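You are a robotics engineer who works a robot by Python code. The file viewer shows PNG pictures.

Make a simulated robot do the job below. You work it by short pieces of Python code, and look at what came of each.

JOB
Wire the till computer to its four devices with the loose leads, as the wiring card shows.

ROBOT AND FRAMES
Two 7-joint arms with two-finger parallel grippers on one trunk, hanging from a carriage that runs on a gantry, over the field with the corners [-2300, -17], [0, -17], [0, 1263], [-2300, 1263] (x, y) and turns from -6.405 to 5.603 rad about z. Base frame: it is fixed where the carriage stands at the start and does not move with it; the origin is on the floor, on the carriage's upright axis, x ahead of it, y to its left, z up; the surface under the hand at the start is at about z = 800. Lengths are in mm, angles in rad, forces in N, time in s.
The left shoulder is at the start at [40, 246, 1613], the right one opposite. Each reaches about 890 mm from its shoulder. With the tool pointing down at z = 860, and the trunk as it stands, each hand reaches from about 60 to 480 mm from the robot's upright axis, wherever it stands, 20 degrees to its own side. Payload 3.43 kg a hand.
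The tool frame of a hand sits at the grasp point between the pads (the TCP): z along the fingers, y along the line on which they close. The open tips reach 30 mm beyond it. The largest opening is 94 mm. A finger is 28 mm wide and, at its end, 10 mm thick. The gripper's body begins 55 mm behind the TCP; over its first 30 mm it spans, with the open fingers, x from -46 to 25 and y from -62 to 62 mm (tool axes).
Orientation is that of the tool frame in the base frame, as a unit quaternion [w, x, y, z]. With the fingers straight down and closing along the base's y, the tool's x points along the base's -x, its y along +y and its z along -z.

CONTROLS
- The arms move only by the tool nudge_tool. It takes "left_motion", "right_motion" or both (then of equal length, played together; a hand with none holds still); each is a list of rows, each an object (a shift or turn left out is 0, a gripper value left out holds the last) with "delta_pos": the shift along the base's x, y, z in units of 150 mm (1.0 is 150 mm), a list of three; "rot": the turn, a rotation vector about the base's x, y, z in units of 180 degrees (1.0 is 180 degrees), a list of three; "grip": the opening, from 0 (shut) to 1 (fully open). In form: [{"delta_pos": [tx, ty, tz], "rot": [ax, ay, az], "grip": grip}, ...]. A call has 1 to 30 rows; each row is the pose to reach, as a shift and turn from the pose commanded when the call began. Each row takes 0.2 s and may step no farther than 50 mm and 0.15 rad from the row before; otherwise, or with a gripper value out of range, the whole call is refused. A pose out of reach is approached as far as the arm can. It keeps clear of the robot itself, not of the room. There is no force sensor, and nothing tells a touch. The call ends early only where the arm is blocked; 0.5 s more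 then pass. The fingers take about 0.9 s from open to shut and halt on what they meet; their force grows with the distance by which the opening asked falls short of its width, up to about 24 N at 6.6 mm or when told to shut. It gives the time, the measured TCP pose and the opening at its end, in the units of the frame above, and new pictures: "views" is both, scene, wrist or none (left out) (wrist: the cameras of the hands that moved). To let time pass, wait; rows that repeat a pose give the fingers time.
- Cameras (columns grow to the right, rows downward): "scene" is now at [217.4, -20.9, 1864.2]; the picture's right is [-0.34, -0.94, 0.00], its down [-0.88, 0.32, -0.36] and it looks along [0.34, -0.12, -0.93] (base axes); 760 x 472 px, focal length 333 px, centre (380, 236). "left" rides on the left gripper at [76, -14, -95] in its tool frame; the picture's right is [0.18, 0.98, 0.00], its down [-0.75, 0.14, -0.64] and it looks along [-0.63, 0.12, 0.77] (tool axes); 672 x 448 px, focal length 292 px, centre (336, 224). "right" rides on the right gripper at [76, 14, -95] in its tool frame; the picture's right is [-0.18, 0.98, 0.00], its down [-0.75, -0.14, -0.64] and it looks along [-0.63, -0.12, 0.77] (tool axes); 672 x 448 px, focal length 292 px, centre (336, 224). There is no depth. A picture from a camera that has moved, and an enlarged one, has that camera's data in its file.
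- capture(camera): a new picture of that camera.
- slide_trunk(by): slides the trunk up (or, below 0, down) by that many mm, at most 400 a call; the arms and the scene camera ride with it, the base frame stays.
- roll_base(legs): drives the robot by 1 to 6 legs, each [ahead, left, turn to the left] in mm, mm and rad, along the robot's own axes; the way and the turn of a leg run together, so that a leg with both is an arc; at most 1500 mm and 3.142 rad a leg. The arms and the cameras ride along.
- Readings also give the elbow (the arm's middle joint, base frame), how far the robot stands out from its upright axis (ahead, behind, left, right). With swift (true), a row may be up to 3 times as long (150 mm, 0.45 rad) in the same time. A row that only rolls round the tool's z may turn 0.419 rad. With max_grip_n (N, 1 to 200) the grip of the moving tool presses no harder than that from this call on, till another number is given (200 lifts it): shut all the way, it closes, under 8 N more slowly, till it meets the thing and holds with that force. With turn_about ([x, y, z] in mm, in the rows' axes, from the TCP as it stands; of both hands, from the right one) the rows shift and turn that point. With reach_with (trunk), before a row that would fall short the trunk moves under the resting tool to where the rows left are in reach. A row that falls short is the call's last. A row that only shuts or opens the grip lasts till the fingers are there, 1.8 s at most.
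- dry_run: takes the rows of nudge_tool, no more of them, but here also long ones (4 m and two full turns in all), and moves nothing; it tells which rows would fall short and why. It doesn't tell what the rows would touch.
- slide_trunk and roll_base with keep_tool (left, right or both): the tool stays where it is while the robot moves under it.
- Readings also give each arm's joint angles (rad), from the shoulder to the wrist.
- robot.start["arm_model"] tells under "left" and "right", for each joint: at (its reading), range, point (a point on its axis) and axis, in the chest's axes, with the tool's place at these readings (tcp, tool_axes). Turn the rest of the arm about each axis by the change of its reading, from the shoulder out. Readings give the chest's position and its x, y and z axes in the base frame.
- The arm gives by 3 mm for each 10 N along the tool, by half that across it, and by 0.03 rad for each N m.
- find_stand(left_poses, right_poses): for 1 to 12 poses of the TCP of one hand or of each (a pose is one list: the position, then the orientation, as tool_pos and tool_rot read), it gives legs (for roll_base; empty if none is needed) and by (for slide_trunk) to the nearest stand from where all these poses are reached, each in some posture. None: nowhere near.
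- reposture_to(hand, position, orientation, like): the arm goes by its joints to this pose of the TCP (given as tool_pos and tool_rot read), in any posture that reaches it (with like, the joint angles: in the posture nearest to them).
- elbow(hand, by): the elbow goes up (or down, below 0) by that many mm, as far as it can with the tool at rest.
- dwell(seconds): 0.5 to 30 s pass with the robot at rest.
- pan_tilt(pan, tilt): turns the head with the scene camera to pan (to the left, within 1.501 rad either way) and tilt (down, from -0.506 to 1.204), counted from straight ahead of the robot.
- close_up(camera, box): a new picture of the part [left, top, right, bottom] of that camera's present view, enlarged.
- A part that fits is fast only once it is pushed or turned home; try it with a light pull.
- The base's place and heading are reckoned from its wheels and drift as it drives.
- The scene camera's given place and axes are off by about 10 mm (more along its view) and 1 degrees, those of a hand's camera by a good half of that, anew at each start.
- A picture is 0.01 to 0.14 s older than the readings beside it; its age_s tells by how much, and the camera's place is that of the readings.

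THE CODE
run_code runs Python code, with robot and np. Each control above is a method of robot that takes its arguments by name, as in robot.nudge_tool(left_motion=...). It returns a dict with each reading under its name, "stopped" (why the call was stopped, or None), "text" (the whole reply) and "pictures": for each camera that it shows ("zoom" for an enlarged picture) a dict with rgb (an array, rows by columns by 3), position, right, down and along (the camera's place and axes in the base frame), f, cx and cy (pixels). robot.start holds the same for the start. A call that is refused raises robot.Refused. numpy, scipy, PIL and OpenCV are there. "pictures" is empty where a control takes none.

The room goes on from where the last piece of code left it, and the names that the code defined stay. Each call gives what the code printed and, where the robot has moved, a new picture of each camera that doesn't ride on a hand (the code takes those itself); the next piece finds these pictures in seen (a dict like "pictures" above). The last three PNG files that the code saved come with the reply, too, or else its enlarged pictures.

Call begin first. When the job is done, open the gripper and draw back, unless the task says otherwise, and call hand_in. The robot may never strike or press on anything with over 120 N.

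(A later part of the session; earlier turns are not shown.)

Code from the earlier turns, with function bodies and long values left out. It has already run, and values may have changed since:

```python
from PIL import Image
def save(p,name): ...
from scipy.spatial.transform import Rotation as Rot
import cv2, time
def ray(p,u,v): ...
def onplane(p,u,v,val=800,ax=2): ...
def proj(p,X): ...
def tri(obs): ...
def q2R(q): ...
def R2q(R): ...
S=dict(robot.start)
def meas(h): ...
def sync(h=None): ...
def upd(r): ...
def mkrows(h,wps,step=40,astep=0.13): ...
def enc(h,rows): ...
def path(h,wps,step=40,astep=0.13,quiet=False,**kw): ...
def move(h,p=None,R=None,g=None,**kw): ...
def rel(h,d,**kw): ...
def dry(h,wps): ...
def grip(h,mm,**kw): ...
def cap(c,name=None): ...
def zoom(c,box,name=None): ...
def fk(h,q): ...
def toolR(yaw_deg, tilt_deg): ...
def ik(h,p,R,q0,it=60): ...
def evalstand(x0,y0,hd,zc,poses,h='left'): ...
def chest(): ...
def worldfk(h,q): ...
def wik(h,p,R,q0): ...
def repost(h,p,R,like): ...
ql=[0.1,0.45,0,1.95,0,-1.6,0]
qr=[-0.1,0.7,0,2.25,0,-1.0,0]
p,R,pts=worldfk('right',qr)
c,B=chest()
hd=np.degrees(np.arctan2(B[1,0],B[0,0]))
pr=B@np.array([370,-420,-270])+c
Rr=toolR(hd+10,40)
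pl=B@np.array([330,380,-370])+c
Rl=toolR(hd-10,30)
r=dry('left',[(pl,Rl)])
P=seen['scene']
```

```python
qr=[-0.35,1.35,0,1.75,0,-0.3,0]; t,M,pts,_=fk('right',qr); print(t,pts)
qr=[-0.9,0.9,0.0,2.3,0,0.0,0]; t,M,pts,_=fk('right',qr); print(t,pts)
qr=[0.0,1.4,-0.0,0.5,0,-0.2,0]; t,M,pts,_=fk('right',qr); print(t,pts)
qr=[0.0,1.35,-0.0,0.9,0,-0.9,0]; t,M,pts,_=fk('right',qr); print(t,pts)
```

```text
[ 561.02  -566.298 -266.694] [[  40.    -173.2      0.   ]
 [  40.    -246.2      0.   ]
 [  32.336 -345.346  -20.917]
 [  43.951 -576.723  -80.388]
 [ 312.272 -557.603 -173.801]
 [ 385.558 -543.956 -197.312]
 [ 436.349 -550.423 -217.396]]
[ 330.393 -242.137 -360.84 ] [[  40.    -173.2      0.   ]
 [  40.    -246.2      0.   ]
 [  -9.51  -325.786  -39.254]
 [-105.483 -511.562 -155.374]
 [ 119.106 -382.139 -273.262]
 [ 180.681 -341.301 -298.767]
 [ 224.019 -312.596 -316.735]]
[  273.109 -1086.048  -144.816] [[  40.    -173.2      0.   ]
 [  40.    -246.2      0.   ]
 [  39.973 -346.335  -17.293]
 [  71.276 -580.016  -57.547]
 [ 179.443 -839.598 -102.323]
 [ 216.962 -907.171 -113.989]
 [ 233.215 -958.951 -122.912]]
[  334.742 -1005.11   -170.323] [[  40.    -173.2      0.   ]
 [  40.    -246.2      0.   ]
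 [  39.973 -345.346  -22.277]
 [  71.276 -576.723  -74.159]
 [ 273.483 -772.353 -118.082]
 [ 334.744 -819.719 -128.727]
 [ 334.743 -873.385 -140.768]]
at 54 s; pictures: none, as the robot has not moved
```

```python
pr=B@np.array([330,-520,-90])+c; Rr=toolR(hd+10,65)
r=dry('right',[(pr,Rr)])
if 'short' not in r['text']:
    move('right',pr,Rr); print(S['right_elbow'],S['right_joint angles'],S['stands out'])
    def goto(x,y,h):
        x0,y0,h0=S['robot x, y, heading']; legs=[]
        if abs(h-h0)>0.005: legs.append([0,0,h-h0])
        d=np.array([x-x0,y-y0]); 
        if np.linalg.norm(d)>1: legs.append([float(d[0]*np.cos(h)+d[1]*np.sin(h)),float(-d[0]*np.sin(h)+d[1]*np.cos(h)),0])
        r=upd(robot.roll_base(legs=legs)); sync(); print(r['stopped'],S['robot x, y, heading']); return r
    goto(-6,130,-1.42)
    r=upd(robot.pan_tilt(pan=1.2,tilt=1.1)); print(S['text'])
```

```text
every row is in reach
right at [-553.2  225.1 1527.6] err [-0.413  0.571  0.9  ] rerr [-0.002 -0.001 -0.002] open 94.0 t 56.1
[-772.0, 608.8, 1445.1] [-0.735, 0.742, 1.496, 2.313, -1.236, 0.134, 1.396] [371.0, 191.0, 449.0, 601.0]
None [-0.1, 119.6, -1.412]
time: 63.5
left_tool_pos: [425.8, -146.8, 1248.0]
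left_tool_rot: [0.183, 0.688, 0.677, -0.186]
left_opening: 94.2
left_joint angles: [-0.18, -0.157, 0.4, 2.344, 1.134, -1.815, -1.684]
left_elbow: [204.3, 145.8, 1280.3]
right_tool_pos: [-464.1, -285.1, 1526.5]
right_tool_rot: [0.439, 0.489, 0.686, -0.314]
right_opening: 94.0
right_joint angles: [-0.735, 0.742, 1.494, 2.313, -1.236, 0.131, 1.396]
right_elbow: [-511.8, 154.5, 1445.6]
trunk travel left (down, up): [-770.0, 11.0]
robot x, y, heading: [0.1, 119.3, -1.412]
stands out: [371.0, 191.0, 449.0, 600.0]
chest position: [-1.2, 120.6, 1617.1]
chest axes: [[0.1566, -0.9877, 0.0], [0.9877, 0.1566, 0.0], [0.0, 0.0, 1.0]]
head pan, tilt: [1.199, 1.1]
at 64 s; pictures: scene
```

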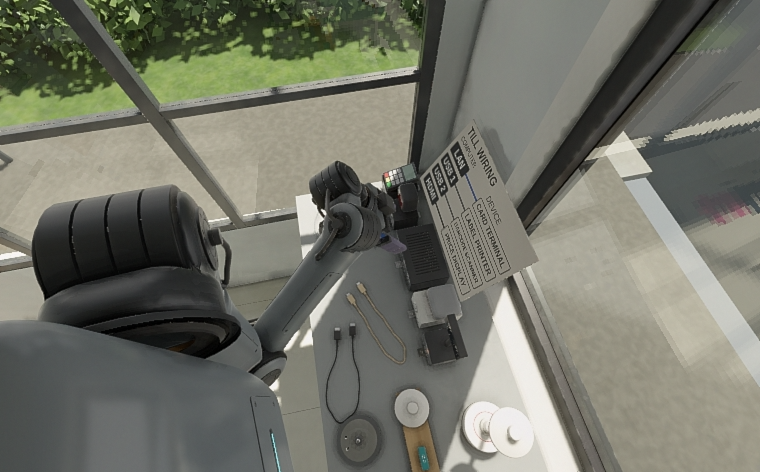

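```python
r=upd(robot.slide_trunk(by=-217)); sync(); print(r['stopped'],S['chest position'],S['left_tool_pos'],S['right_tool_pos'])
p=np.array([505,-100,930.]); R=toolR(-90,30)
r=dry('left',[(p,R)])
q,e,m,pts=wik('left',p,R,[0.3,0.5,0,1.7,0,-1.0,0]); print(q,e,m,pts[3])
move('left',p,R); print(S['left_joint angles'],S['left_elbow'],S['chest position'])
L=cap('left','l.png')
```

```text
None [0.3, 121.4, 1399.7] [426.0, -146.3, 1031.6] [-463.2, -286.2, 1310.8]
every row is in reach
[-0.658  0.493  0.607  1.994 -1.034 -0.554  0.793] 3.9470511437528847e-13 0.43216053673923605 [ 399.017  303.139 1154.528]
left at [502.  -98.9 929.9] err [-3.   1.1 -0.1] rerr [-0.003  0.005 -0.001] open 94.2 t 68.1
[0.136, -0.237, 0.953, 1.944, 1.447, -1.799, -2.553] [205.0, 47.5, 1070.8] [0.2, 121.3, 1399.5]
at 68 s; pictures: scene, l.png
```

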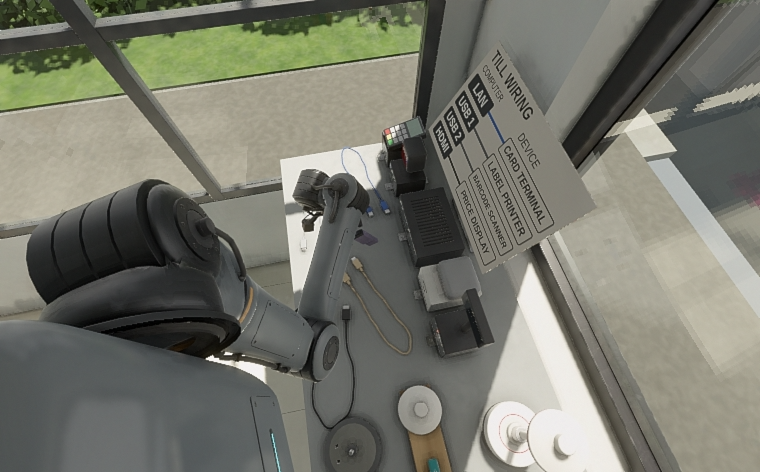

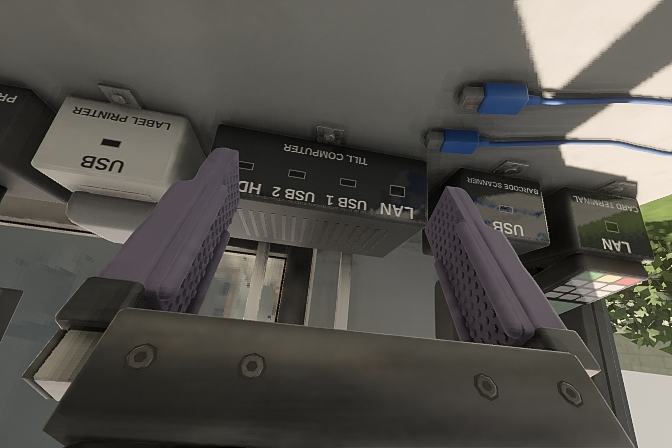

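```python
p=np.array([520,30,1030.]); R=toolR(-90,30)
r=dry('left',[(p,R)])
move('left',[505,-40,1030],R)
q,e,m,pts=wik('left',p,R,[-0.65,0.5,0.6,2,-1,-0.5,0.8]); print(q,e,m,pts[3])
try: repost('left',p,R,q)
except robot.Refused as e: print(e)
```

```text
left hand would fall short: row 1 (row 1: the arm would meet the robot's body; short by 68.0 mm and 0.0 rad; another posture of the arm reaches the last pose; with reach_with the robot looks for a place from which the rows are in reach)
left at [ 504.9  -47.9 1014.6] err [ -0.1  -7.9 -15.4] rerr [0.001 0.002 0.002] open 94.2 t 69.1
[-0.988  0.356  1.119  2.264 -1.313 -0.25   0.89 ] 2.9871851251367495e-13 0.1526069949946678 [ 353.259  389.603 1218.735]
left None [519.7, 30.9, 1029.9] [-0.99, 0.354, 1.121, 2.26, -1.311, -0.246, 0.887] [352.6, 386.6, 1221.0]
at 73 s; pictures: scene
```

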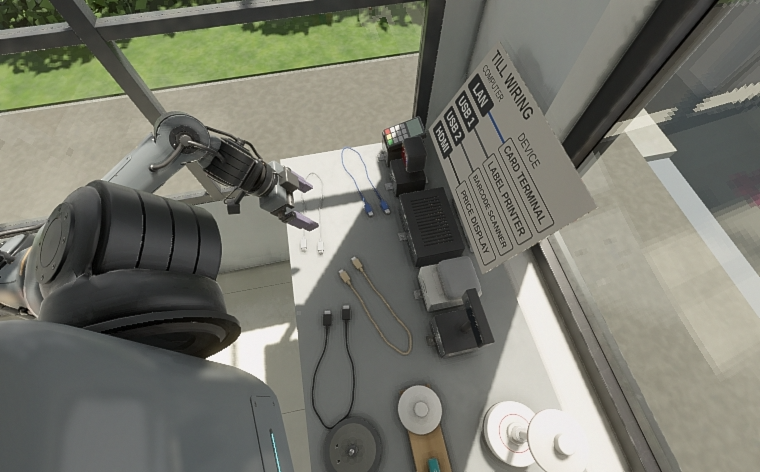

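```python
def shot(h='left',box=None,name=None):
    r=robot.capture(camera=h) if box is None else robot.close_up(camera=h,box=[int(round(b)) for b in box])
    p=dict(r['pictures'][h if box is None else 'zoom']); p['tp'],p['tR']=meas(h); p['q']=np.array(S[h+'_joint angles'])
    if name: save(p,name)
    return p
def rollR(yaw,tilt,roll): return Rot.from_rotvec(np.radians(roll)*np.array([np.cos(np.radians(yaw)),np.sin(np.radians(yaw)),0]))*toolR(yaw,tilt)
V=[]
plan=[([505,-120,900],-90,30,0),([505,-150,880],-90,30,0),([540,-130,890],-115,30,0),([560,-130,900],-130,25,10),([505,-120,900],-90,12,20),([470,-130,890],-65,30,0),([450,-130,900],-55,25,-10),([505,-130,890],-90,42,-20),([505,-130,880],-90,48,0),([505,-140,900],-90,10,0),([505,-60,900],-90,30,0)]
for p,y,t,ro in plan:
    R=rollR(y,t,ro)
    r=robot.dry_run(left_motion=enc('left',mkrows('left',[(p,R)],1e9,1.0)))
    if 'short' in r['text']: print('skip',p,r['text']); continue
    move('left',p,R); robot.dwell(seconds=0.5); upd(robot.dwell(seconds=0.5)); V.append(shot()); print('   ',S['left_joint angles'],S['left_elbow'])
def sheet(ims,name,cols=3,sc=0.6):
    ims=[cv2.resize(np.ascontiguousarray(i).astype('uint8'),None,fx=sc,fy=sc,interpolation=cv2.INTER_AREA) for i in ims]
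    while len(ims)%cols: ims.append(np.zeros_like(ims[0]))
    Image.fromarray(np.vstack([np.hstack(ims[i:i+cols]) for i in range(0,len(ims),cols)])).save(name)
sheet([v['rgb'] for v in V],'a.png')
for v in V[:4]:
    M=v['tR'].as_matrix(); print(M.T@(v['position']-v['tp']),M.T@v['right'],M.T@v['along'],v['f'],v['cx'],v['cy'])
```

```text
left at [ 503.9 -119.8  898.1] err [-1.1  0.2 -1.9] rerr [-0.    -0.    -0.001] open 94.2 t 74.8
    [-0.557, 0.436, 0.553, 1.885, -0.99, -0.597, 0.667] [381.6, 279.8, 1131.8]
left at [ 505.6 -148.8  880.9] err [0.6 1.2 0.9] rerr [-0.003 -0.    -0.001] open 94.2 t 76.4
    [-0.466, 0.445, 0.475, 1.789, -0.934, -0.62, 0.618] [385.7, 255.2, 1119.5]
left at [ 543.  -130.3  890.4] err [ 3.  -0.3  0.4] rerr [-0.006 -0.002 -0.001] open 94.2 t 78.6
    [-0.436, 0.679, 0.482, 1.588, -1.164, -0.309, 0.374] [456.4, 235.9, 1158.7]
left at [ 561.  -131.1  900.3] err [ 1.  -1.1  0.3] rerr [-0.004 -0.001 -0.002] open 94.2 t 80.6
    [-0.464, 0.763, 0.449, 1.614, -1.117, -0.321, 0.138] [477.8, 236.4, 1177.0]
left at [ 505.7 -120.5  901.7] err [ 0.7 -0.5  1.7] rerr [-0.001  0.001 -0.005] open 94.2 t 83.4
    [-0.492, 0.508, 0.304, 1.981, -0.799, -1.183, 0.632] [402.1, 258.0, 1130.6]
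left at [ 470.6 -131.   890.6] err [ 0.6 -1.   0.6] rerr [-0.003 -0.003 -0.003] open 94.2 t 86.0
    [-0.593, 0.3, 0.368, 2.012, -0.531, -0.887, 0.754] [335.1, 291.3, 1118.5]
left at [ 449.8 -130.8  898.9] err [-0.2 -0.8 -1.1] rerr [ 0.001  0.001 -0.002] open 94.2 t 87.9
    [-0.51, 0.195, 0.494, 2.026, -0.869, -0.941, 1.103] [309.9, 267.5, 1096.8]
left at [ 505.4 -132.8  889. ] err [ 0.4 -2.8 -1. ] rerr [-0.003 -0.001 -0.002] open 94.2 t 90.3
    [-0.483, 0.44, 0.618, 1.63, -1.112, -0.175, 0.712] [389.1, 258.0, 1124.3]
left at [ 505.4 -132.2  879.7] err [ 0.4 -2.2 -0.3] rerr [-0.002 -0.007 -0.002] open 94.2 t 92.4
    [-0.576, 0.278, 0.583, 1.765, -0.764, -0.267, 0.321] [332.7, 289.2, 1117.6]
left at [ 505.3 -141.6  901.2] err [ 0.3 -1.6  1.2] rerr [-0.002 -0.004 -0.001] open 94.2 t 95.1
    [-0.258, 0.679, 0.295, 1.742, -1.414, -0.801, 1.178] [460.4, 190.2, 1141.1]
left at [504.9 -60.6 899.8] err [-0.1 -0.6 -0.2] rerr [ 0.001  0.001 -0.003] open 94.2 t 97.8
    [-0.759, 0.443, 0.613, 1.95, -0.925, -0.475, 0.648] [377.2, 330.2, 1165.6]
[ 74.967 -14.862 -96.91 ] [0.184 0.983 0.001] [-0.632  0.118  0.766] 291.5 336.0 224.0
[ 75.518 -15.838 -93.889] [ 0.187  0.982 -0.001] [-0.63   0.12   0.768] 291.5 336.0 224.0
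[ 75.624 -14.76  -94.187] [0.185 0.983 0.001] [-0.63   0.117  0.767] 291.5 336.0 224.0
[ 75.706 -14.65  -95.384] [0.185 0.983 0.   ] [-0.632  0.118  0.766] 291.5 336.0 224.0
at 99 s; pictures: scene, a.png
```

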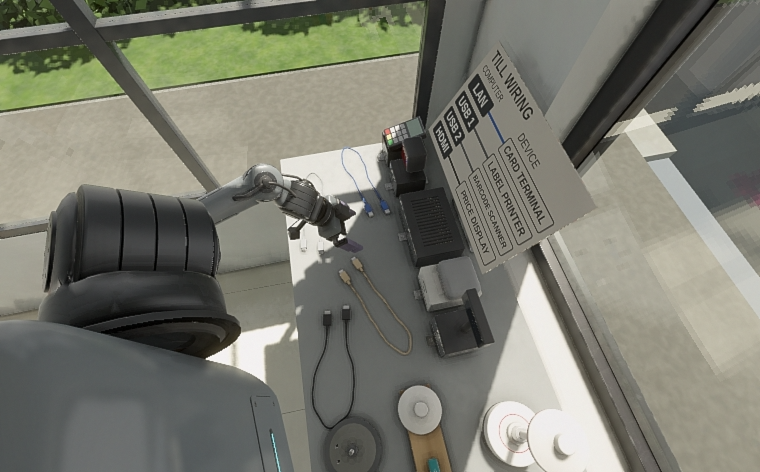

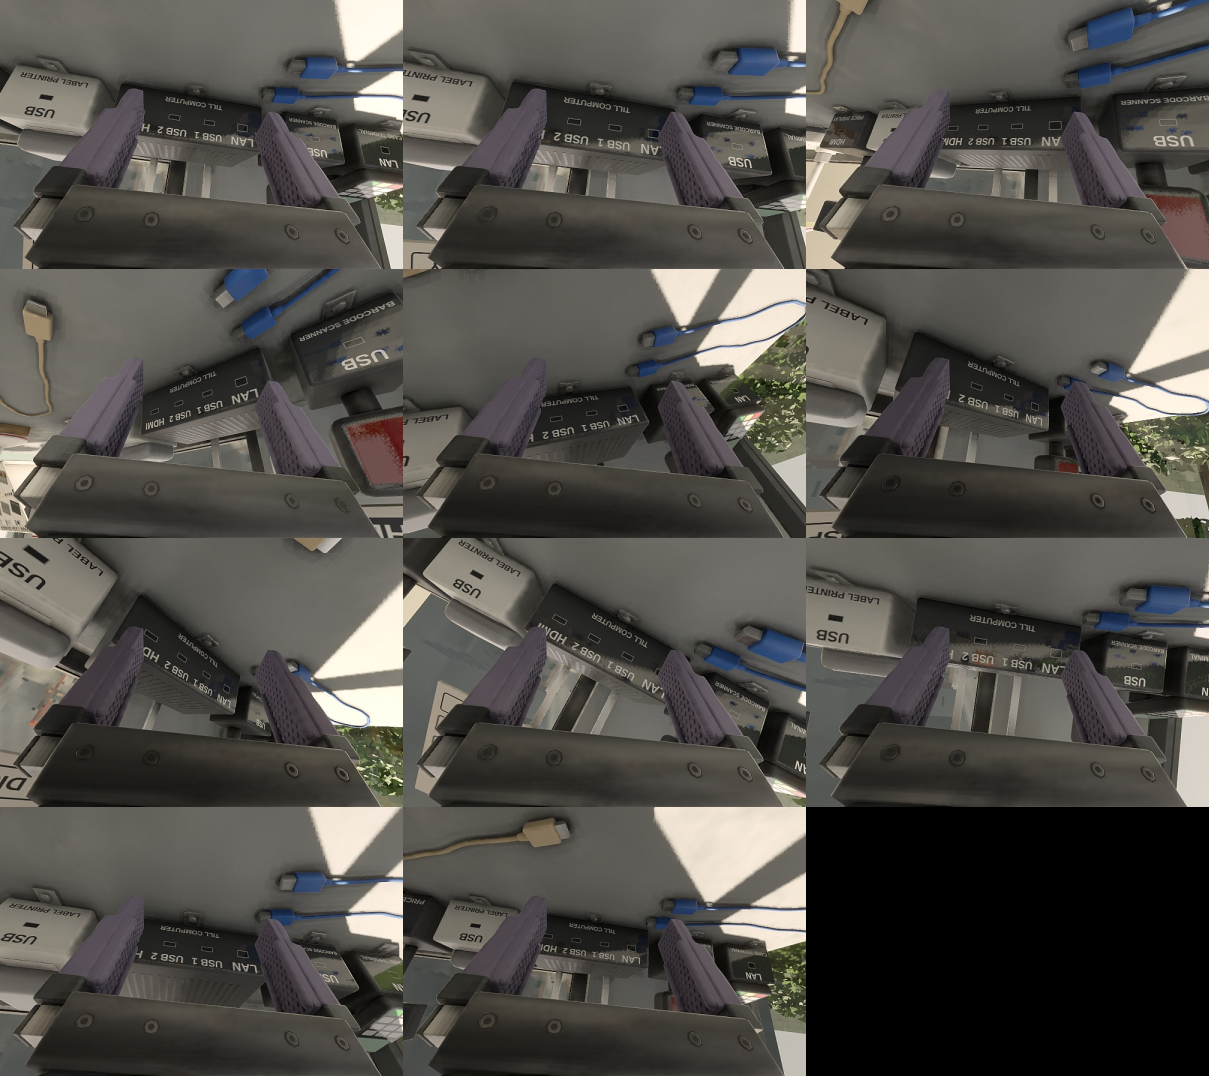

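```python
def camR(p):
    M=np.array([p['right'],p['down'],p['along']]).T; U,_,Vt=np.linalg.svd(M); return U@Vt
def projN(p,X):
    d=(np.asarray(X,float)-p['position'])@camR(p)
    return np.stack([p['cx']+p['f']*d[...,0]/d[...,2],p['cy']+p['f']*d[...,1]/d[...,2]],-1)
def rect(p,O,U,W,nu,nw,img=None,interp=cv2.INTER_CUBIC):
    # pixel (i,j) -> O+U*i+W*j
    i,j=np.meshgrid(np.arange(nu),np.arange(nw))
    uv=projN(p,np.array(O,float)+i[...,None]*np.array(U,float)+j[...,None]*np.array(W,float)).astype('float32')-0.5
    return cv2.remap(np.ascontiguousarray(p['rgb'] if img is None else img).astype('uint8'),uv[...,0],uv[...,1],interp)
gm=np.full((448,672),255,'uint8')
cv2.fillPoly(gm,[np.array([[0,448],[20,370],[55,310],[95,270],[170,180],[210,145],[242,145],[244,210],[205,310],[455,335],[422,230],[440,183],[465,183],[515,240],[580,330],[672,420],[672,448]])],0)
O=[730,-228,885];U=[-1/3,0,0];W=[0,0,-1/3]
RR=[rect(v,O,U,W,1400,270) for v in V]
Image.fromarray(np.vstack(RR[:5])).save('a.png')
for v,(p,y,t,ro) in zip(V,plan):
    M=rollR(y,t,ro).as_matrix(); print(M.T@(v['position']-p),Rot.from_matrix(M.T@camR(v)).as_rotvec())
```

```text
[ 76.094 -16.    -95.202] [-0.583 -0.485  1.323]
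[ 76.23  -15.2   -95.165] [-0.582 -0.482  1.324]
[ 76.74  -12.013 -94.651] [-0.584 -0.484  1.328]
[ 75.431 -13.516 -95.392] [-0.585 -0.481  1.326]
[ 75.53  -13.381 -97.734] [-0.581 -0.486  1.326]
[ 75.148 -14.973 -94.771] [-0.582 -0.487  1.33 ]
[ 74.834 -16.134 -93.266] [-0.58  -0.483  1.328]
[ 75.523 -15.136 -93.667] [-0.583 -0.484  1.327]
[ 75.161 -15.5   -93.936] [-0.582 -0.483  1.331]
[ 75.088 -14.6   -94.17 ] [-0.583 -0.485  1.329]
[ 75.781 -14.4   -92.943] [-0.574 -0.483  1.329]
at 99 s; pictures: a.png
```

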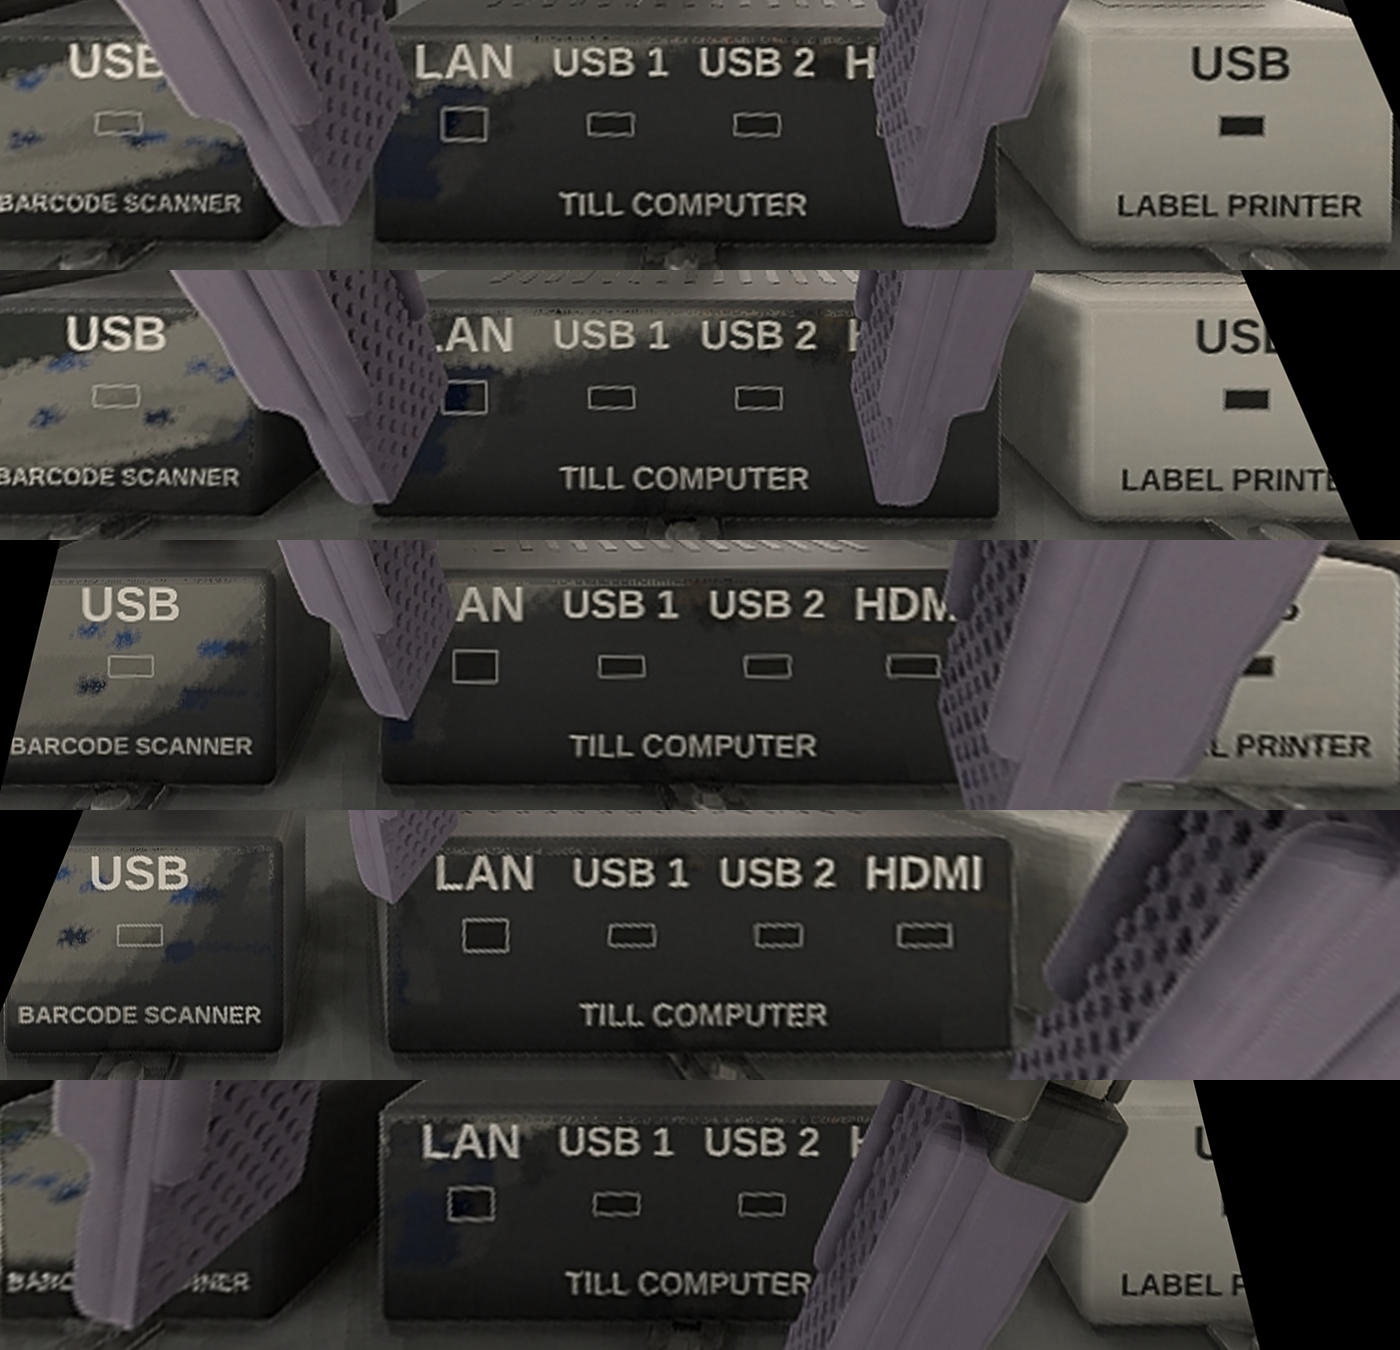

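```python
from scipy.optimize import least_squares
def hp(im):
    g=cv2.cvtColor(im,cv2.COLOR_RGB2GRAY).astype('float32'); return cv2.GaussianBlur(g,(0,0),1.2)-cv2.GaussianBlur(g,(0,0),6)
def subpix(res):
    _,mx,_,(i,j)=cv2.minMaxLoc(res)
    if not(0<i<res.shape[1]-1 and 0<j<res.shape[0]-1): return None,0
    a,b,c=res[j,i-1:i+2]; di=0.5*(a-c)/(a-2*b+c); a,b,c=res[j-1:j+2,i]; dj=0.5*(a-c)/(a-2*b+c)
    return np.array([i+di,j+dj]),mx
def matchall(VV,patches,O,U,W,nu,nw,srch=32,thr=0.72):
    pad=80; O=np.array(O,float)-pad*np.array(U)-pad*np.array(W)
    G=[hp(rect(v,O,U,W,nu+2*pad,nw+2*pad)) for v in VV]; Mk=[rect(v,O,U,W,nu+2*pad,nw+2*pad,v.get('mask',gm),cv2.INTER_NEAREST) for v in VV]
    obs=[]
    for k,(ref,ci,cj,hw,hh) in enumerate(patches):
        ci+=pad;cj+=pad
        T=G[ref][cj-hh:cj+hh+1,ci-hw:ci+hw+1]
        for n,v in enumerate(VV):
            res=cv2.matchTemplate(G[n][cj-hh-srch:cj+hh+srch+1,ci-hw-srch:ci+hw+srch+1],T,cv2.TM_CCOEFF_NORMED)
            s,mx=subpix(res)
            if s is None or mx<thr: continue
            i,j=ci+s[0]-srch,cj+s[1]-srch
            if Mk[n][int(j)-hh:int(j)+hh,int(i)-hw:int(i)+hw].min()<255: continue
            obs.append((n,k,projN(v,O+i*np.array(U)+j*np.array(W))))
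    return obs
patches=[(0,464,124,30,24),(0,611,124,30,20),(0,757,124,30,20),(0,464,62,52,24),(0,611,62,60,22),(0,757,62,60,22),(0,600,204,45,20),(0,760,204,50,20),(0,1241,125,30,20),(0,1241,63,55,24),(0,1160,206,45,18),(0,1300,206,50,18),(3,924,126,34,20),(3,924,63,62,22),(3,139,126,30,20),(3,139,63,52,24),(3,75,205,55,16),(3,200,205,55,16)]
obs=matchall(V,patches,O,U,W,1400,270); print(len(obs))
Rn=camR(dict(right=[0.1845,0.9828,0.0],along=[-0.631,0.1185,0.7667],down=np.cross([-0.631,0.1185,0.7667],[0.1845,0.9828,0.0]))); tn=np.array([75.6,-14.3,-95.])
def toolpose(v,src):
    if src=='meas': return v['tp'],v['tR'].as_matrix()
    M=camR(v)@Rn.T; return v['position']-M@tn,M
def ba(VV,obs,npt,src,sig_p=None,x0=None,fitf=False):
    P0=[toolpose(v,src) for v in VV]; nv=len(VV)
    X0=np.array([onplane(VV[[o for o in obs if o[1]==k][0][0]],*[o for o in obs if o[1]==k][0][2],-228,1) for k in range(npt)])
    ni=np.array([o[0] for o in obs]);ki=np.array([o[1] for o in obs]);uv=np.array([o[2] for o in obs])
    TP=np.array([p[0] for p in P0]);TM=np.array([p[1] for p in P0])
    F=np.array([[v['f'],v['cx'],v['cy']] for v in VV])
    def f(x):
        Rc=Rn@Rot.from_rotvec(x[3:6]).as_matrix(); tc=tn+x[:3]; X=x[8:8+3*npt].reshape(-1,3); D=x[8+3*npt:].reshape(nv,6)
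        M=Rot.from_rotvec(D[:,3:]).as_matrix()@TM; cp=TP+D[:,:3]+M@tc; CR=M@Rc
        d=np.einsum('nij,ni->nj',CR[ni],X[ki]-cp[ni]); xy=d[:,:2]/d[:,2:]
        xy=xy*(1+x[6]+x[7]*(xy**2).sum(1,keepdims=True))
        e=(xy*F[ni,:1]+F[ni,1:]-uv)/0.2
        return np.r_[e.ravel(),(D[:,:3]/sig_p[0]).ravel(),(D[:,3:]/sig_p[1]).ravel(),x[:3]/6,x[3:6]/0.012,x[6:8]/(0.05 if fitf else 1e-5)]
    s=least_squares(f,np.r_[np.zeros(8),X0.ravel(),np.zeros(6*nv)],loss='soft_l1',x_scale='jac')
    x=s.x; r=f(x); cov=np.linalg.inv(s.jac.T@s.jac)
    print(src,'cost',s.cost,'px rms',np.sqrt(np.mean(r[:2*len(obs)]**2))*0.2,'mount',x[:3],x[3:6]*1000,'sd',np.sqrt(np.diag(cov))[:3],np.sqrt(np.diag(cov))[3:6]*1000,'f,k',x[6:8])
    D=x[8+3*npt:].reshape(nv,6); print(' pose resid rms',np.sqrt((D**2).mean(0))*[1,1,1,1e3,1e3,1e3])
    return x,x[8:8+3*npt].reshape(-1,3),D
for src in('meas','pic'):
    x,X,D=ba(V,obs,len(patches),src,(0.7,0.002))
print(X); print(D*[1,1,1,1e3,1e3,1e3])
x2,X2,D2=ba(V,obs,len(patches),'pic',(0.7,0.002),fitf=True)
```

```text
123
meas cost 8.984615382724373 px rms 0.026610437109116054 mount [-0.252 -3.218  7.761] [ 3.385  2.974 -0.897] sd [1.61  1.212 1.613] [2.144 3.303 3.37 ] f,k [-0.  0.]
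 pose resid rms [0.226 0.436 0.532 0.239 0.398 0.871]
code25:46: RuntimeWarning: invalid value encountered in sqrt
  print(src,'cost',s.cost,'px rms',np.sqrt(np.mean(r[:2*len(obs)]**2))*0.2,'mount',x[:3],x[3:6]*1000,'sd',np.sqrt(np.diag(cov))[:3],np.sqrt(np.diag(cov))[3:6]*1000,'f,k',x[6:8])
pic cost 11.506729296460312 px rms 0.025604807047100133 mount [ 0.28  -2.707  6.674] [ 5.157  4.078 -1.844] sd [1.839 1.253 1.761] [2.188 3.302 3.413] f,k [-0.  0.]
 pose resid rms [0.327 0.362 0.925 0.396 0.4   0.557]
[[ 568.534 -219.063  840.711]
 [ 522.091 -219.18   840.745]
 [ 475.984 -219.217  840.841]
 [ 568.765 -219.565  860.131]
 [ 522.203 -219.524  860.296]
 [ 476.01  -219.594  860.333]
 [ 525.696 -219.542  815.165]
 [ 475.007 -219.586  815.255]
 [ 323.449 -219.316  840.844]
 [ 323.276 -219.678  860.304]
 [ 348.564 -219.627  814.948]
 [ 304.39  -219.702  815.039]
 [ 429.736 -219.664  840.247]
 [ 454.233 -194.287  871.623]
 [ 678.352 -218.997  840.481]
 [ 678.432 -219.369  860.333]
 [ 699.009 -219.382  815.036]
 [ 659.179 -219.419  815.054]]
[[-0.253 -0.225 -0.99   0.629 -0.438 -0.516]
 [ 0.279  0.28   0.346 -0.289  0.229 -0.705]
 [-0.362  0.266  0.395 -0.204 -0.273 -0.4  ]
 [-0.153 -0.171 -0.559  0.199  0.084 -0.261]
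 [-0.285 -0.286 -1.129  0.269 -0.529 -0.563]
 [ 0.048 -0.389  0.021 -0.135  0.982  0.104]
 [-0.321  0.656 -0.134  0.242  0.347  0.716]
 [ 0.037 -0.344  0.102 -0.177 -0.153 -0.122]
 [ 0.756 -0.379 -0.321  0.164 -0.168  0.404]
 [ 0.115  0.272  1.044  0.054 -0.046  1.008]
 [ 0.323  0.464  2.314 -0.975  0.118  0.624]]
pic cost 11.366338744004512 px rms 0.02556613740695271 mount [ 0.208 -2.704  6.786] [ 5.381  4.118 -1.713] sd [1.857 1.25  1.778] [2.247 3.331 3.404] f,k [-0.002  0.   ]
 pose resid rms [0.331 0.36  0.913 0.394 0.393 0.54 ]
at 99 s; pictures: none, as the robot has not moved
```

```python
XC=x.copy()
move('left',[505,-150,880],toolR(-90,30)); upd(robot.dwell(seconds=0.5))
Zp=shot(box=[260,170,440,290]); Image.fromarray(Zp['rgb'][::-1,::-1]).save('c.png')
move('left',[505,-60,920],toolR(-90,20))
FV=[]
for w in (94,70,45,20,0):
    grip('left',w); upd(robot.dwell(seconds=0.5)); p=shot(); p['w']=S['left_opening']; FV.append(p)
    p['z']=shot(box=[190,120,490,320])
sheet([p['z']['rgb'] for p in FV],'a.png',2,1.0); print([p['w'] for p in FV])
save(FV[-1],'b.png')
```

```text
left at [ 507.2 -152.4  879.9] err [ 2.2 -2.4 -0.1] rerr [ 0.001  0.001 -0.003] open 94.2 t 100.4
left at [507.4 -61.6 918.7] err [ 2.4 -1.6 -1.3] rerr [-0.001 -0.006 -0.   ] open 94.2 t 102.0
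left open 94.2 None
left open 70.3 None
left open 45.1 None
left open 20.0 None
left open 0.0 None
[94.2, 70.3, 45.1, 20.0, 0.0]
at 108 s; pictures: scene, c.png, a.png, b.png
```

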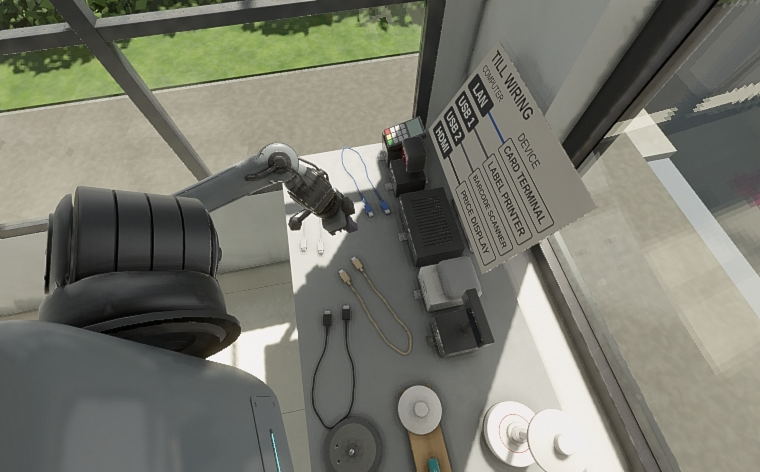

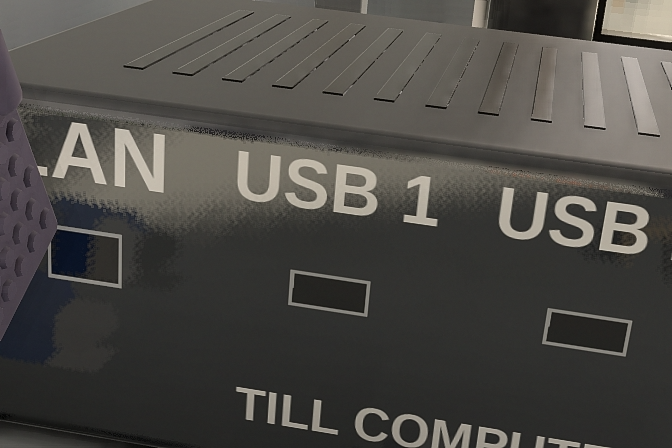

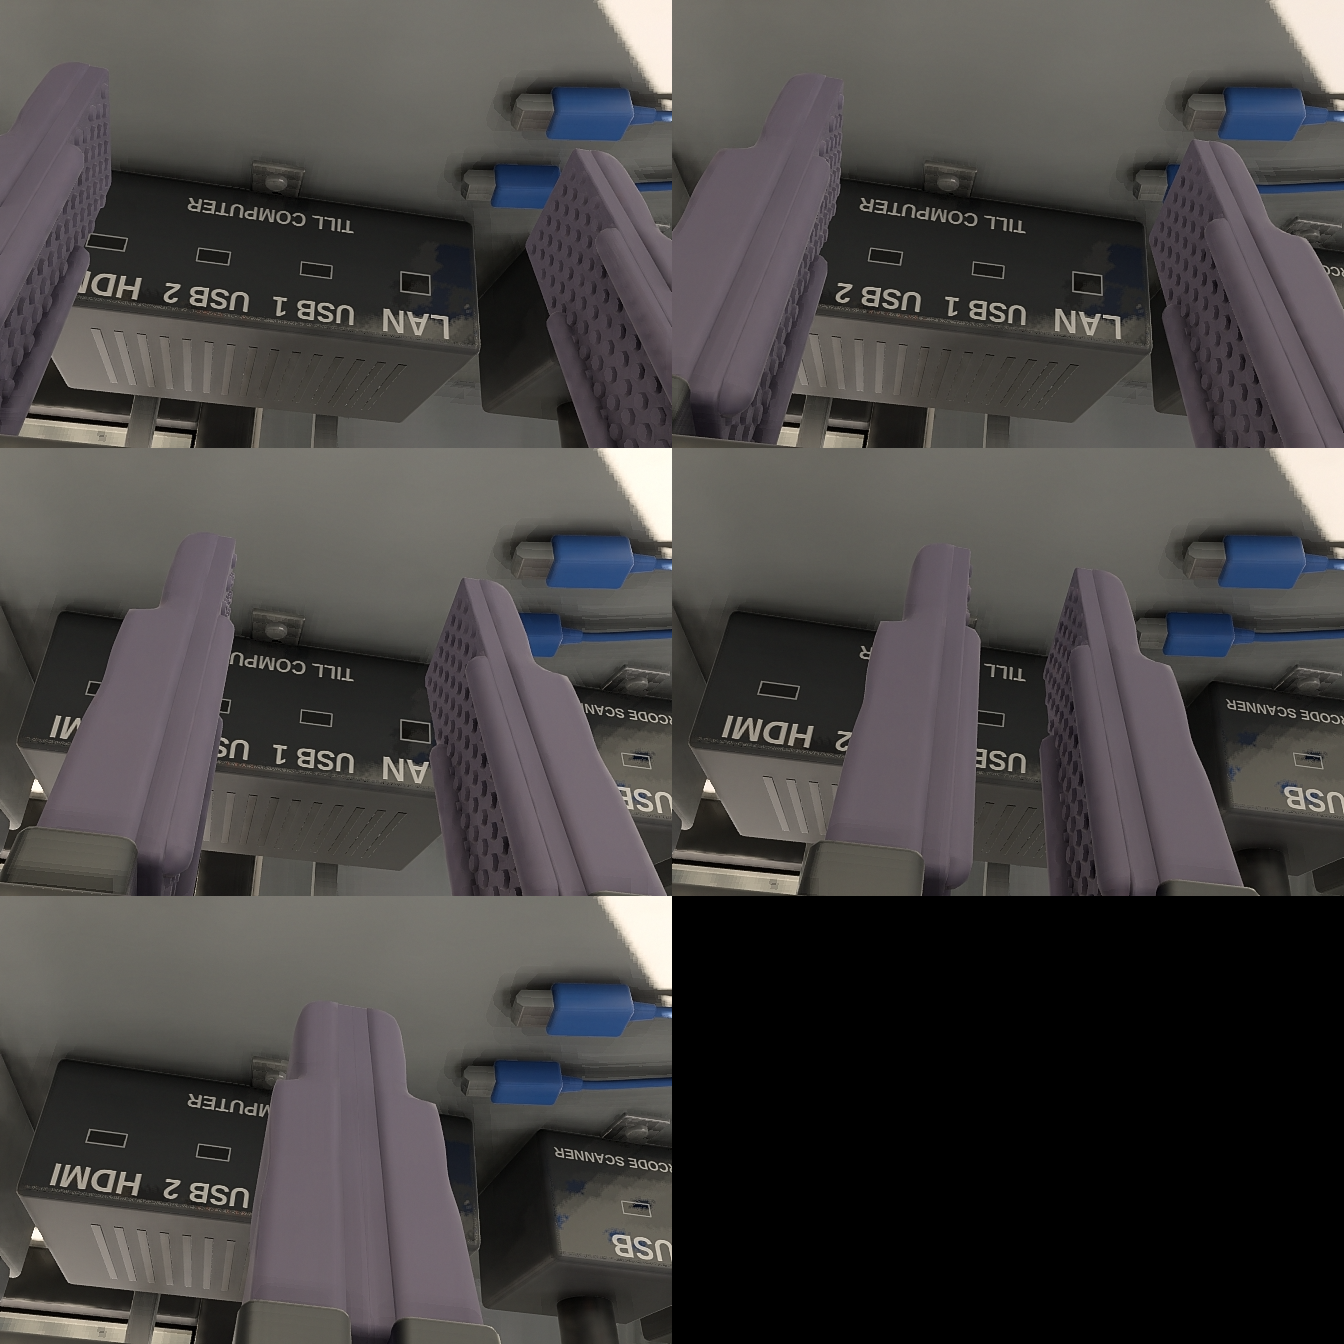

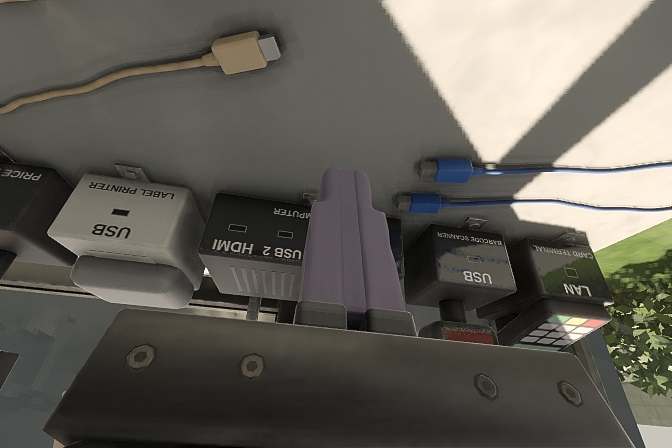

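```python
Rc=Rn@Rot.from_rotvec(XC[3:6]).as_matrix(); tc=tn+XC[:3]
zz=FV[0]['z']; print(zz['f'],zz['cx'],zz['cy'])
def toolcam(p): return dict(position=tc.copy(),right=Rc[:,0],down=Rc[:,1],along=Rc[:,2],f=p['f'],cx=p['cx'],cy=p['cy'],rgb=p['rgb'])
# crops for precise picking
pts={0:[(109,69),(578,149)],1:[(171,80),(523,141)],2:[(235,90),(466,130)],3:[(297,101),(404,121)]}
ims=[]
for k in pts:
    for (u,v) in pts[k]:
        im=cv2.resize(FV[k]['z']['rgb'][v-20:v+20,u-20:u+20],None,fx=8,fy=8,interpolation=cv2.INTER_CUBIC); cv2.drawMarker(im,(160,160),(0,255,0),cv2.MARKER_CROSS,14,1); ims.append(im)
sheet(ims,'a.png',4,1.0)
for s,sg in((0,-1),(1,1)):
    ob=[]
    for k in pts:
        p=toolcam(FV[k]['z']); p['position']=tc-np.array([0,sg*FV[k]['w']/2,0]); ob.append((p,*pts[k][s]))
    print(tri(ob))
```

```text
652.9 327.0 233.0
(array([12.351, -0.736, 30.142]), [array([ 0., -0.]), array([ 0. , -0.5]), array([-0.1,  0.4]), array([0., 0.])])
(array([13.991,  0.963, 26.744]), [array([0. , 0.8]), array([ 0.5, -0.5]), array([-1.3,  0.5]), array([ 0.8, -0.7])])
at 108 s; pictures: a.png
```

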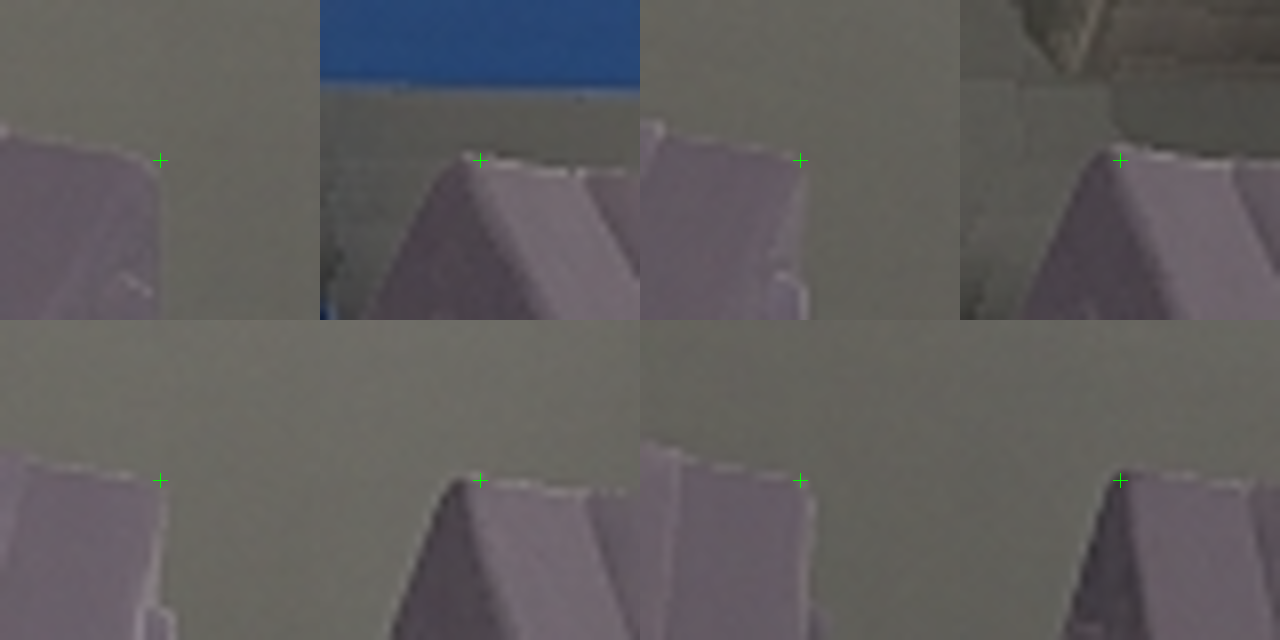

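```python
ob=[]
for k,(u,v) in enumerate([(527,246),(478,236),(427,228),(371,214)]):
    p=toolcam(FV[k]['z']); p['position']=tc-np.array([0,FV[k]['w']/2,0]); ob.append((p,u,v))
print(tri(ob))
def setpose(p,tp,M):
    p=dict(p); p['T']=(tp,M); CR=M@Rc; p['position']=tp+M@tc; p['right'],p['down'],p['along']=CR.T; return p
def fix(p):
    a,A=toolpose(p,'meas'); b,Bm=toolpose(p,'pic')
    M=Rot.from_matrix(np.array([A,Bm])).mean().as_matrix()
    return setpose(p,(a+b)/2,M)
def look(box=None,name=None):
    p=fix(shot(box=box))
    if name: Image.fromarray(p['rgb'][::-1,::-1]).save(name)
    return p
def settle(t=0.5): upd(robot.dwell(seconds=t))
def lookat(X,half=45,name=None):
    p=look(); u,v=projN(p,X); d=np.linalg.norm(np.array(X)-p['position']); hw=max(56,half/d*292); hh=hw*2/3
    u=np.clip(u,hw,672-hw); v=np.clip(v,hh,448-hh)
    return look([u-hw,v-hh,u+hw,v+hh],name)
def topview(p,C,half=40,res=0.1,yaw=0):
    c,s=np.cos(np.radians(yaw)),np.sin(np.radians(yaw)); U=np.array([c,s,0])*res; W=np.array([s,-c,0])*res; n=int(2*half/res)
    O=np.array(C,float)-U*n/2-W*n/2; return rect(p,O,U,W,n,n)
def safe_move(p,R,**kw):
    r=robot.dry_run(left_motion=enc('left',mkrows('left',[(p,R)],1e9,1.0)))
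    if 'short' in r['text']: print('NOT MOVED',r['text']); return False
    move('left',p,R,**kw); print('   q',S['left_joint angles'],'elbow',S['left_elbow']); return True
grip('left',94)
safe_move([595,-170,885],toolR(-90,12)); settle()
A1=look(name='a.png'); A1z=lookat([598,-150,808],60,'b.png')
```

```text
(array([-11.112,  -0.086,  25.754]), [array([ 1.2, -3.3]), array([ 0.6, -0.8]), array([-1.7, -0.8]), array([0., 5.])])
left open 94.0 None
left at [ 596.4 -172.2  887.6] err [ 1.4 -2.2  2.6] rerr [-0.006 -0.003 -0.005] open 94.0 t 111.0
   q [-0.117, 0.81, 0.218, 1.41, -1.239, -0.639, 0.922] elbow [495.1, 154.8, 1173.1]
at 112 s; pictures: scene, a.png, b.png
```

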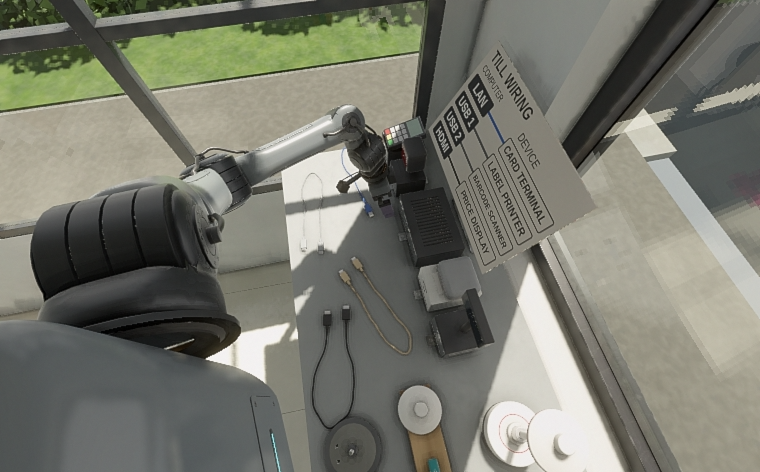

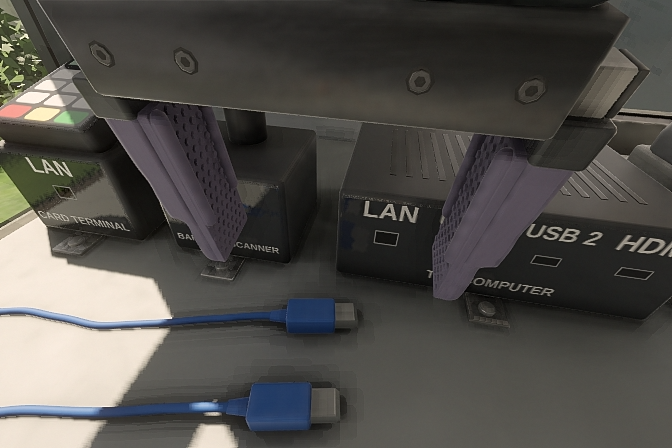

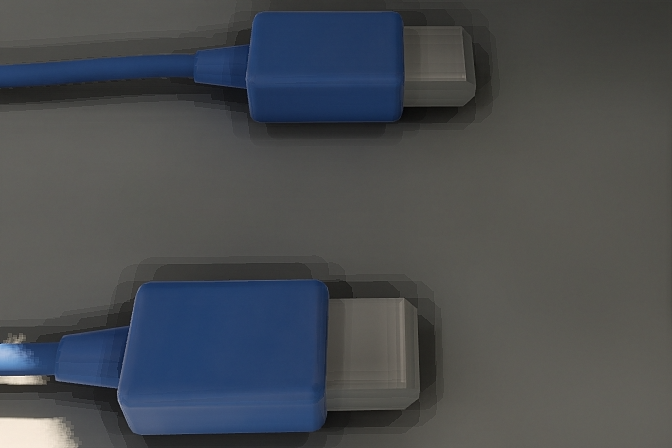

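```python
tcm=toolcam(FV[0])
print('housing',[onplane(tcm,u,v,25,0) for u,v in[(122,309),(572,353),(45,440),(640,440)]])
print('carrier open',[onplane(tcm,u,v,14,0) for u,v in[(57,318),(22,385),(95,275),(175,182),(497,230)]])
safe_move([600,-90,960],toolR(-90,25))
safe_move([640,-110,990],toolR(-100,25)); settle(); B1=look(); save(B1,'a.png')
safe_move([760,-110,990],toolR(-95,25)); settle(); B2=look(); save(B2,'b.png')
```

```text
housing [array([ 25.   , -45.785, -58.097]), array([ 25.   ,  44.699, -57.74 ]), array([ 25.   , -44.835, -77.257]), array([ 25.   ,  47.348, -73.163])]
carrier open [array([ 14.   , -62.465, -54.984]), array([ 14.   , -59.512, -67.502]), array([ 14.   , -62.006, -43.669]), array([ 14.   , -60.959,  -2.394]), array([14.   , 59.752, -1.369])]
left at [602.7 -94.6 959.7] err [ 2.7 -4.6 -0.3] rerr [-0.004  0.    -0.006] open 94.0 t 112.6
   q [-0.62, 0.742, 0.712, 1.784, -1.201, -0.405, 0.89] elbow [473.1, 272.5, 1194.3]
left at [ 641.5 -111.9  990.2] err [ 1.5 -1.9  0.2] rerr [-0.003  0.001 -0.001] open 94.0 t 113.6
   q [-0.613, 0.953, 0.684, 1.635, -1.225, -0.204, 0.803] elbow [518.3, 247.6, 1237.1]
left at [ 761.9 -110.8  989.4] err [ 1.9 -0.8 -0.6] rerr [-0.    -0.002  0.001] open 94.0 t 115.3
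   q [-0.368, 1.171, 0.44, 1.112, -1.168, -0.005, 0.635] elbow [560.9, 185.7, 1278.0]
at 116 s; pictures: scene, a.png, b.png
```

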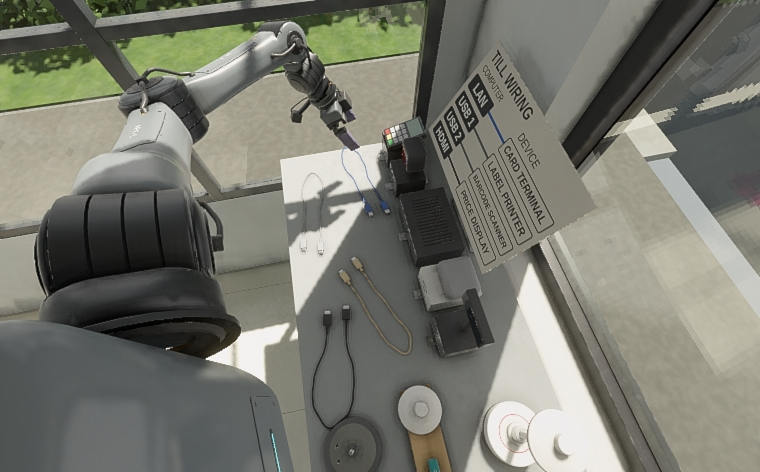

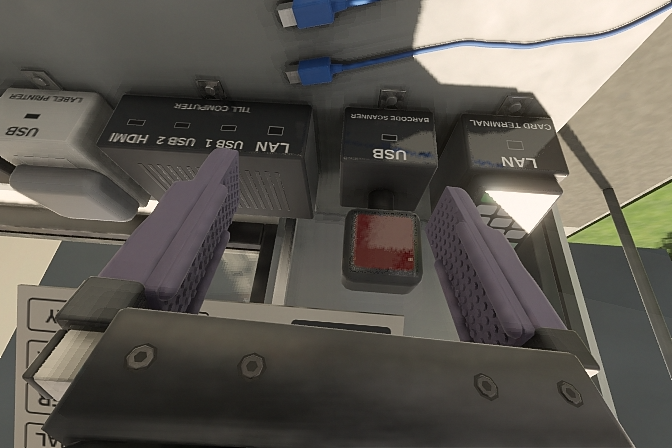

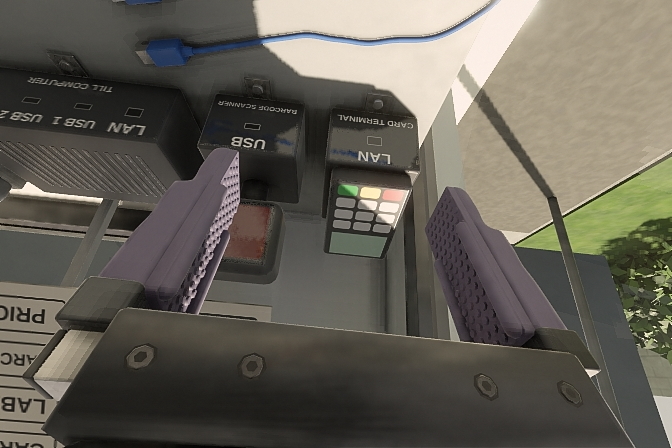

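```python
print('scan red top',tri([(B1,414,272),(B2,263,262)]),'red bottom',tri([(B1,414,217),(B2,272,207)]))
print('term front',tri([(B1,561,195),(B2,411,182)]))
print('term port',tri([(B1,515,146),(B2,374,140.5)]), 'scan port',tri([(B1,389,137),(B2,252,126.5)]))
print('term bottom',onplane(B2,331,108,-219,1),onplane(B2,417,115,-219,1),'pc bottom',onplane(B1,125,95,-219.3,1),onplane(B1,312,105,-219.3,1))
print('table end',onplane(B2,463,62),onplane(B2,420,138))
print('screw',tri([(B1,209,87),(B2,67,62)]),tri([(B1,393,99),(B2,257,88)]))
safe_move([700,-60,960],toolR(-135,25))
safe_move([640,-110,900],toolR(-165,25)); settle(); A2=look(name='a.png'); A2z=lookat([598,-150,808],60,'b.png')
```

```text
scan red top (array([ 705.034, -252.509,  960.845]), [array([-0.,  1.]), array([ 0.1, -0.9])]) red bottom (array([ 705.05 , -244.896,  910.276]), [array([-0. ,  0.6]), array([ 0.1, -0.6])])
term front (array([ 828.234, -220.628,  887.039]), [array([ 1.1, -3.9]), array([-0.8,  3.8])])
term port (array([ 793.282, -215.768,  843.824]), [array([ 0., -0.]), array([-0.,  0.])]) scan port (array([ 677.539, -217.861,  841.365]), [array([-0.1,  1. ]), array([ 0., -1.])])
term bottom [ 749.294 -219.     805.318] [ 837.883 -219.     800.244] pc bottom [ 403.947 -219.3    803.345] [ 599.669 -219.3    802.561]
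table end [ 856.488 -157.752  800.   ] [ 852.281 -250.984  800.   ]
screw (array([ 496.028, -208.625,  798.362]), [array([0.1, 0.7]), array([-0.2, -0.7])]) (array([ 678.641, -201.453,  809.402]), [array([-0.1,  0.8]), array([-0. , -0.8])])
left at [702.5 -60.6 961.2] err [ 2.5 -0.6  1.2] rerr [-0.003  0.001 -0.001] open 94.0 t 117.6
   q [-0.483, 1.26, 0.284, 1.103, -1.241, 0.291, 0.019] elbow [565.5, 188.4, 1301.1]
left at [ 641.9 -110.6  900.1] err [ 1.9 -0.6  0.1] rerr [-0.004  0.004 -0.   ] open 94.0 t 119.4
   q [0.34, 1.182, -0.644, 0.895, -1.304, 0.29, -0.424] elbow [562.0, 96.1, 1273.0]
at 120 s; pictures: scene, a.png, b.png
```

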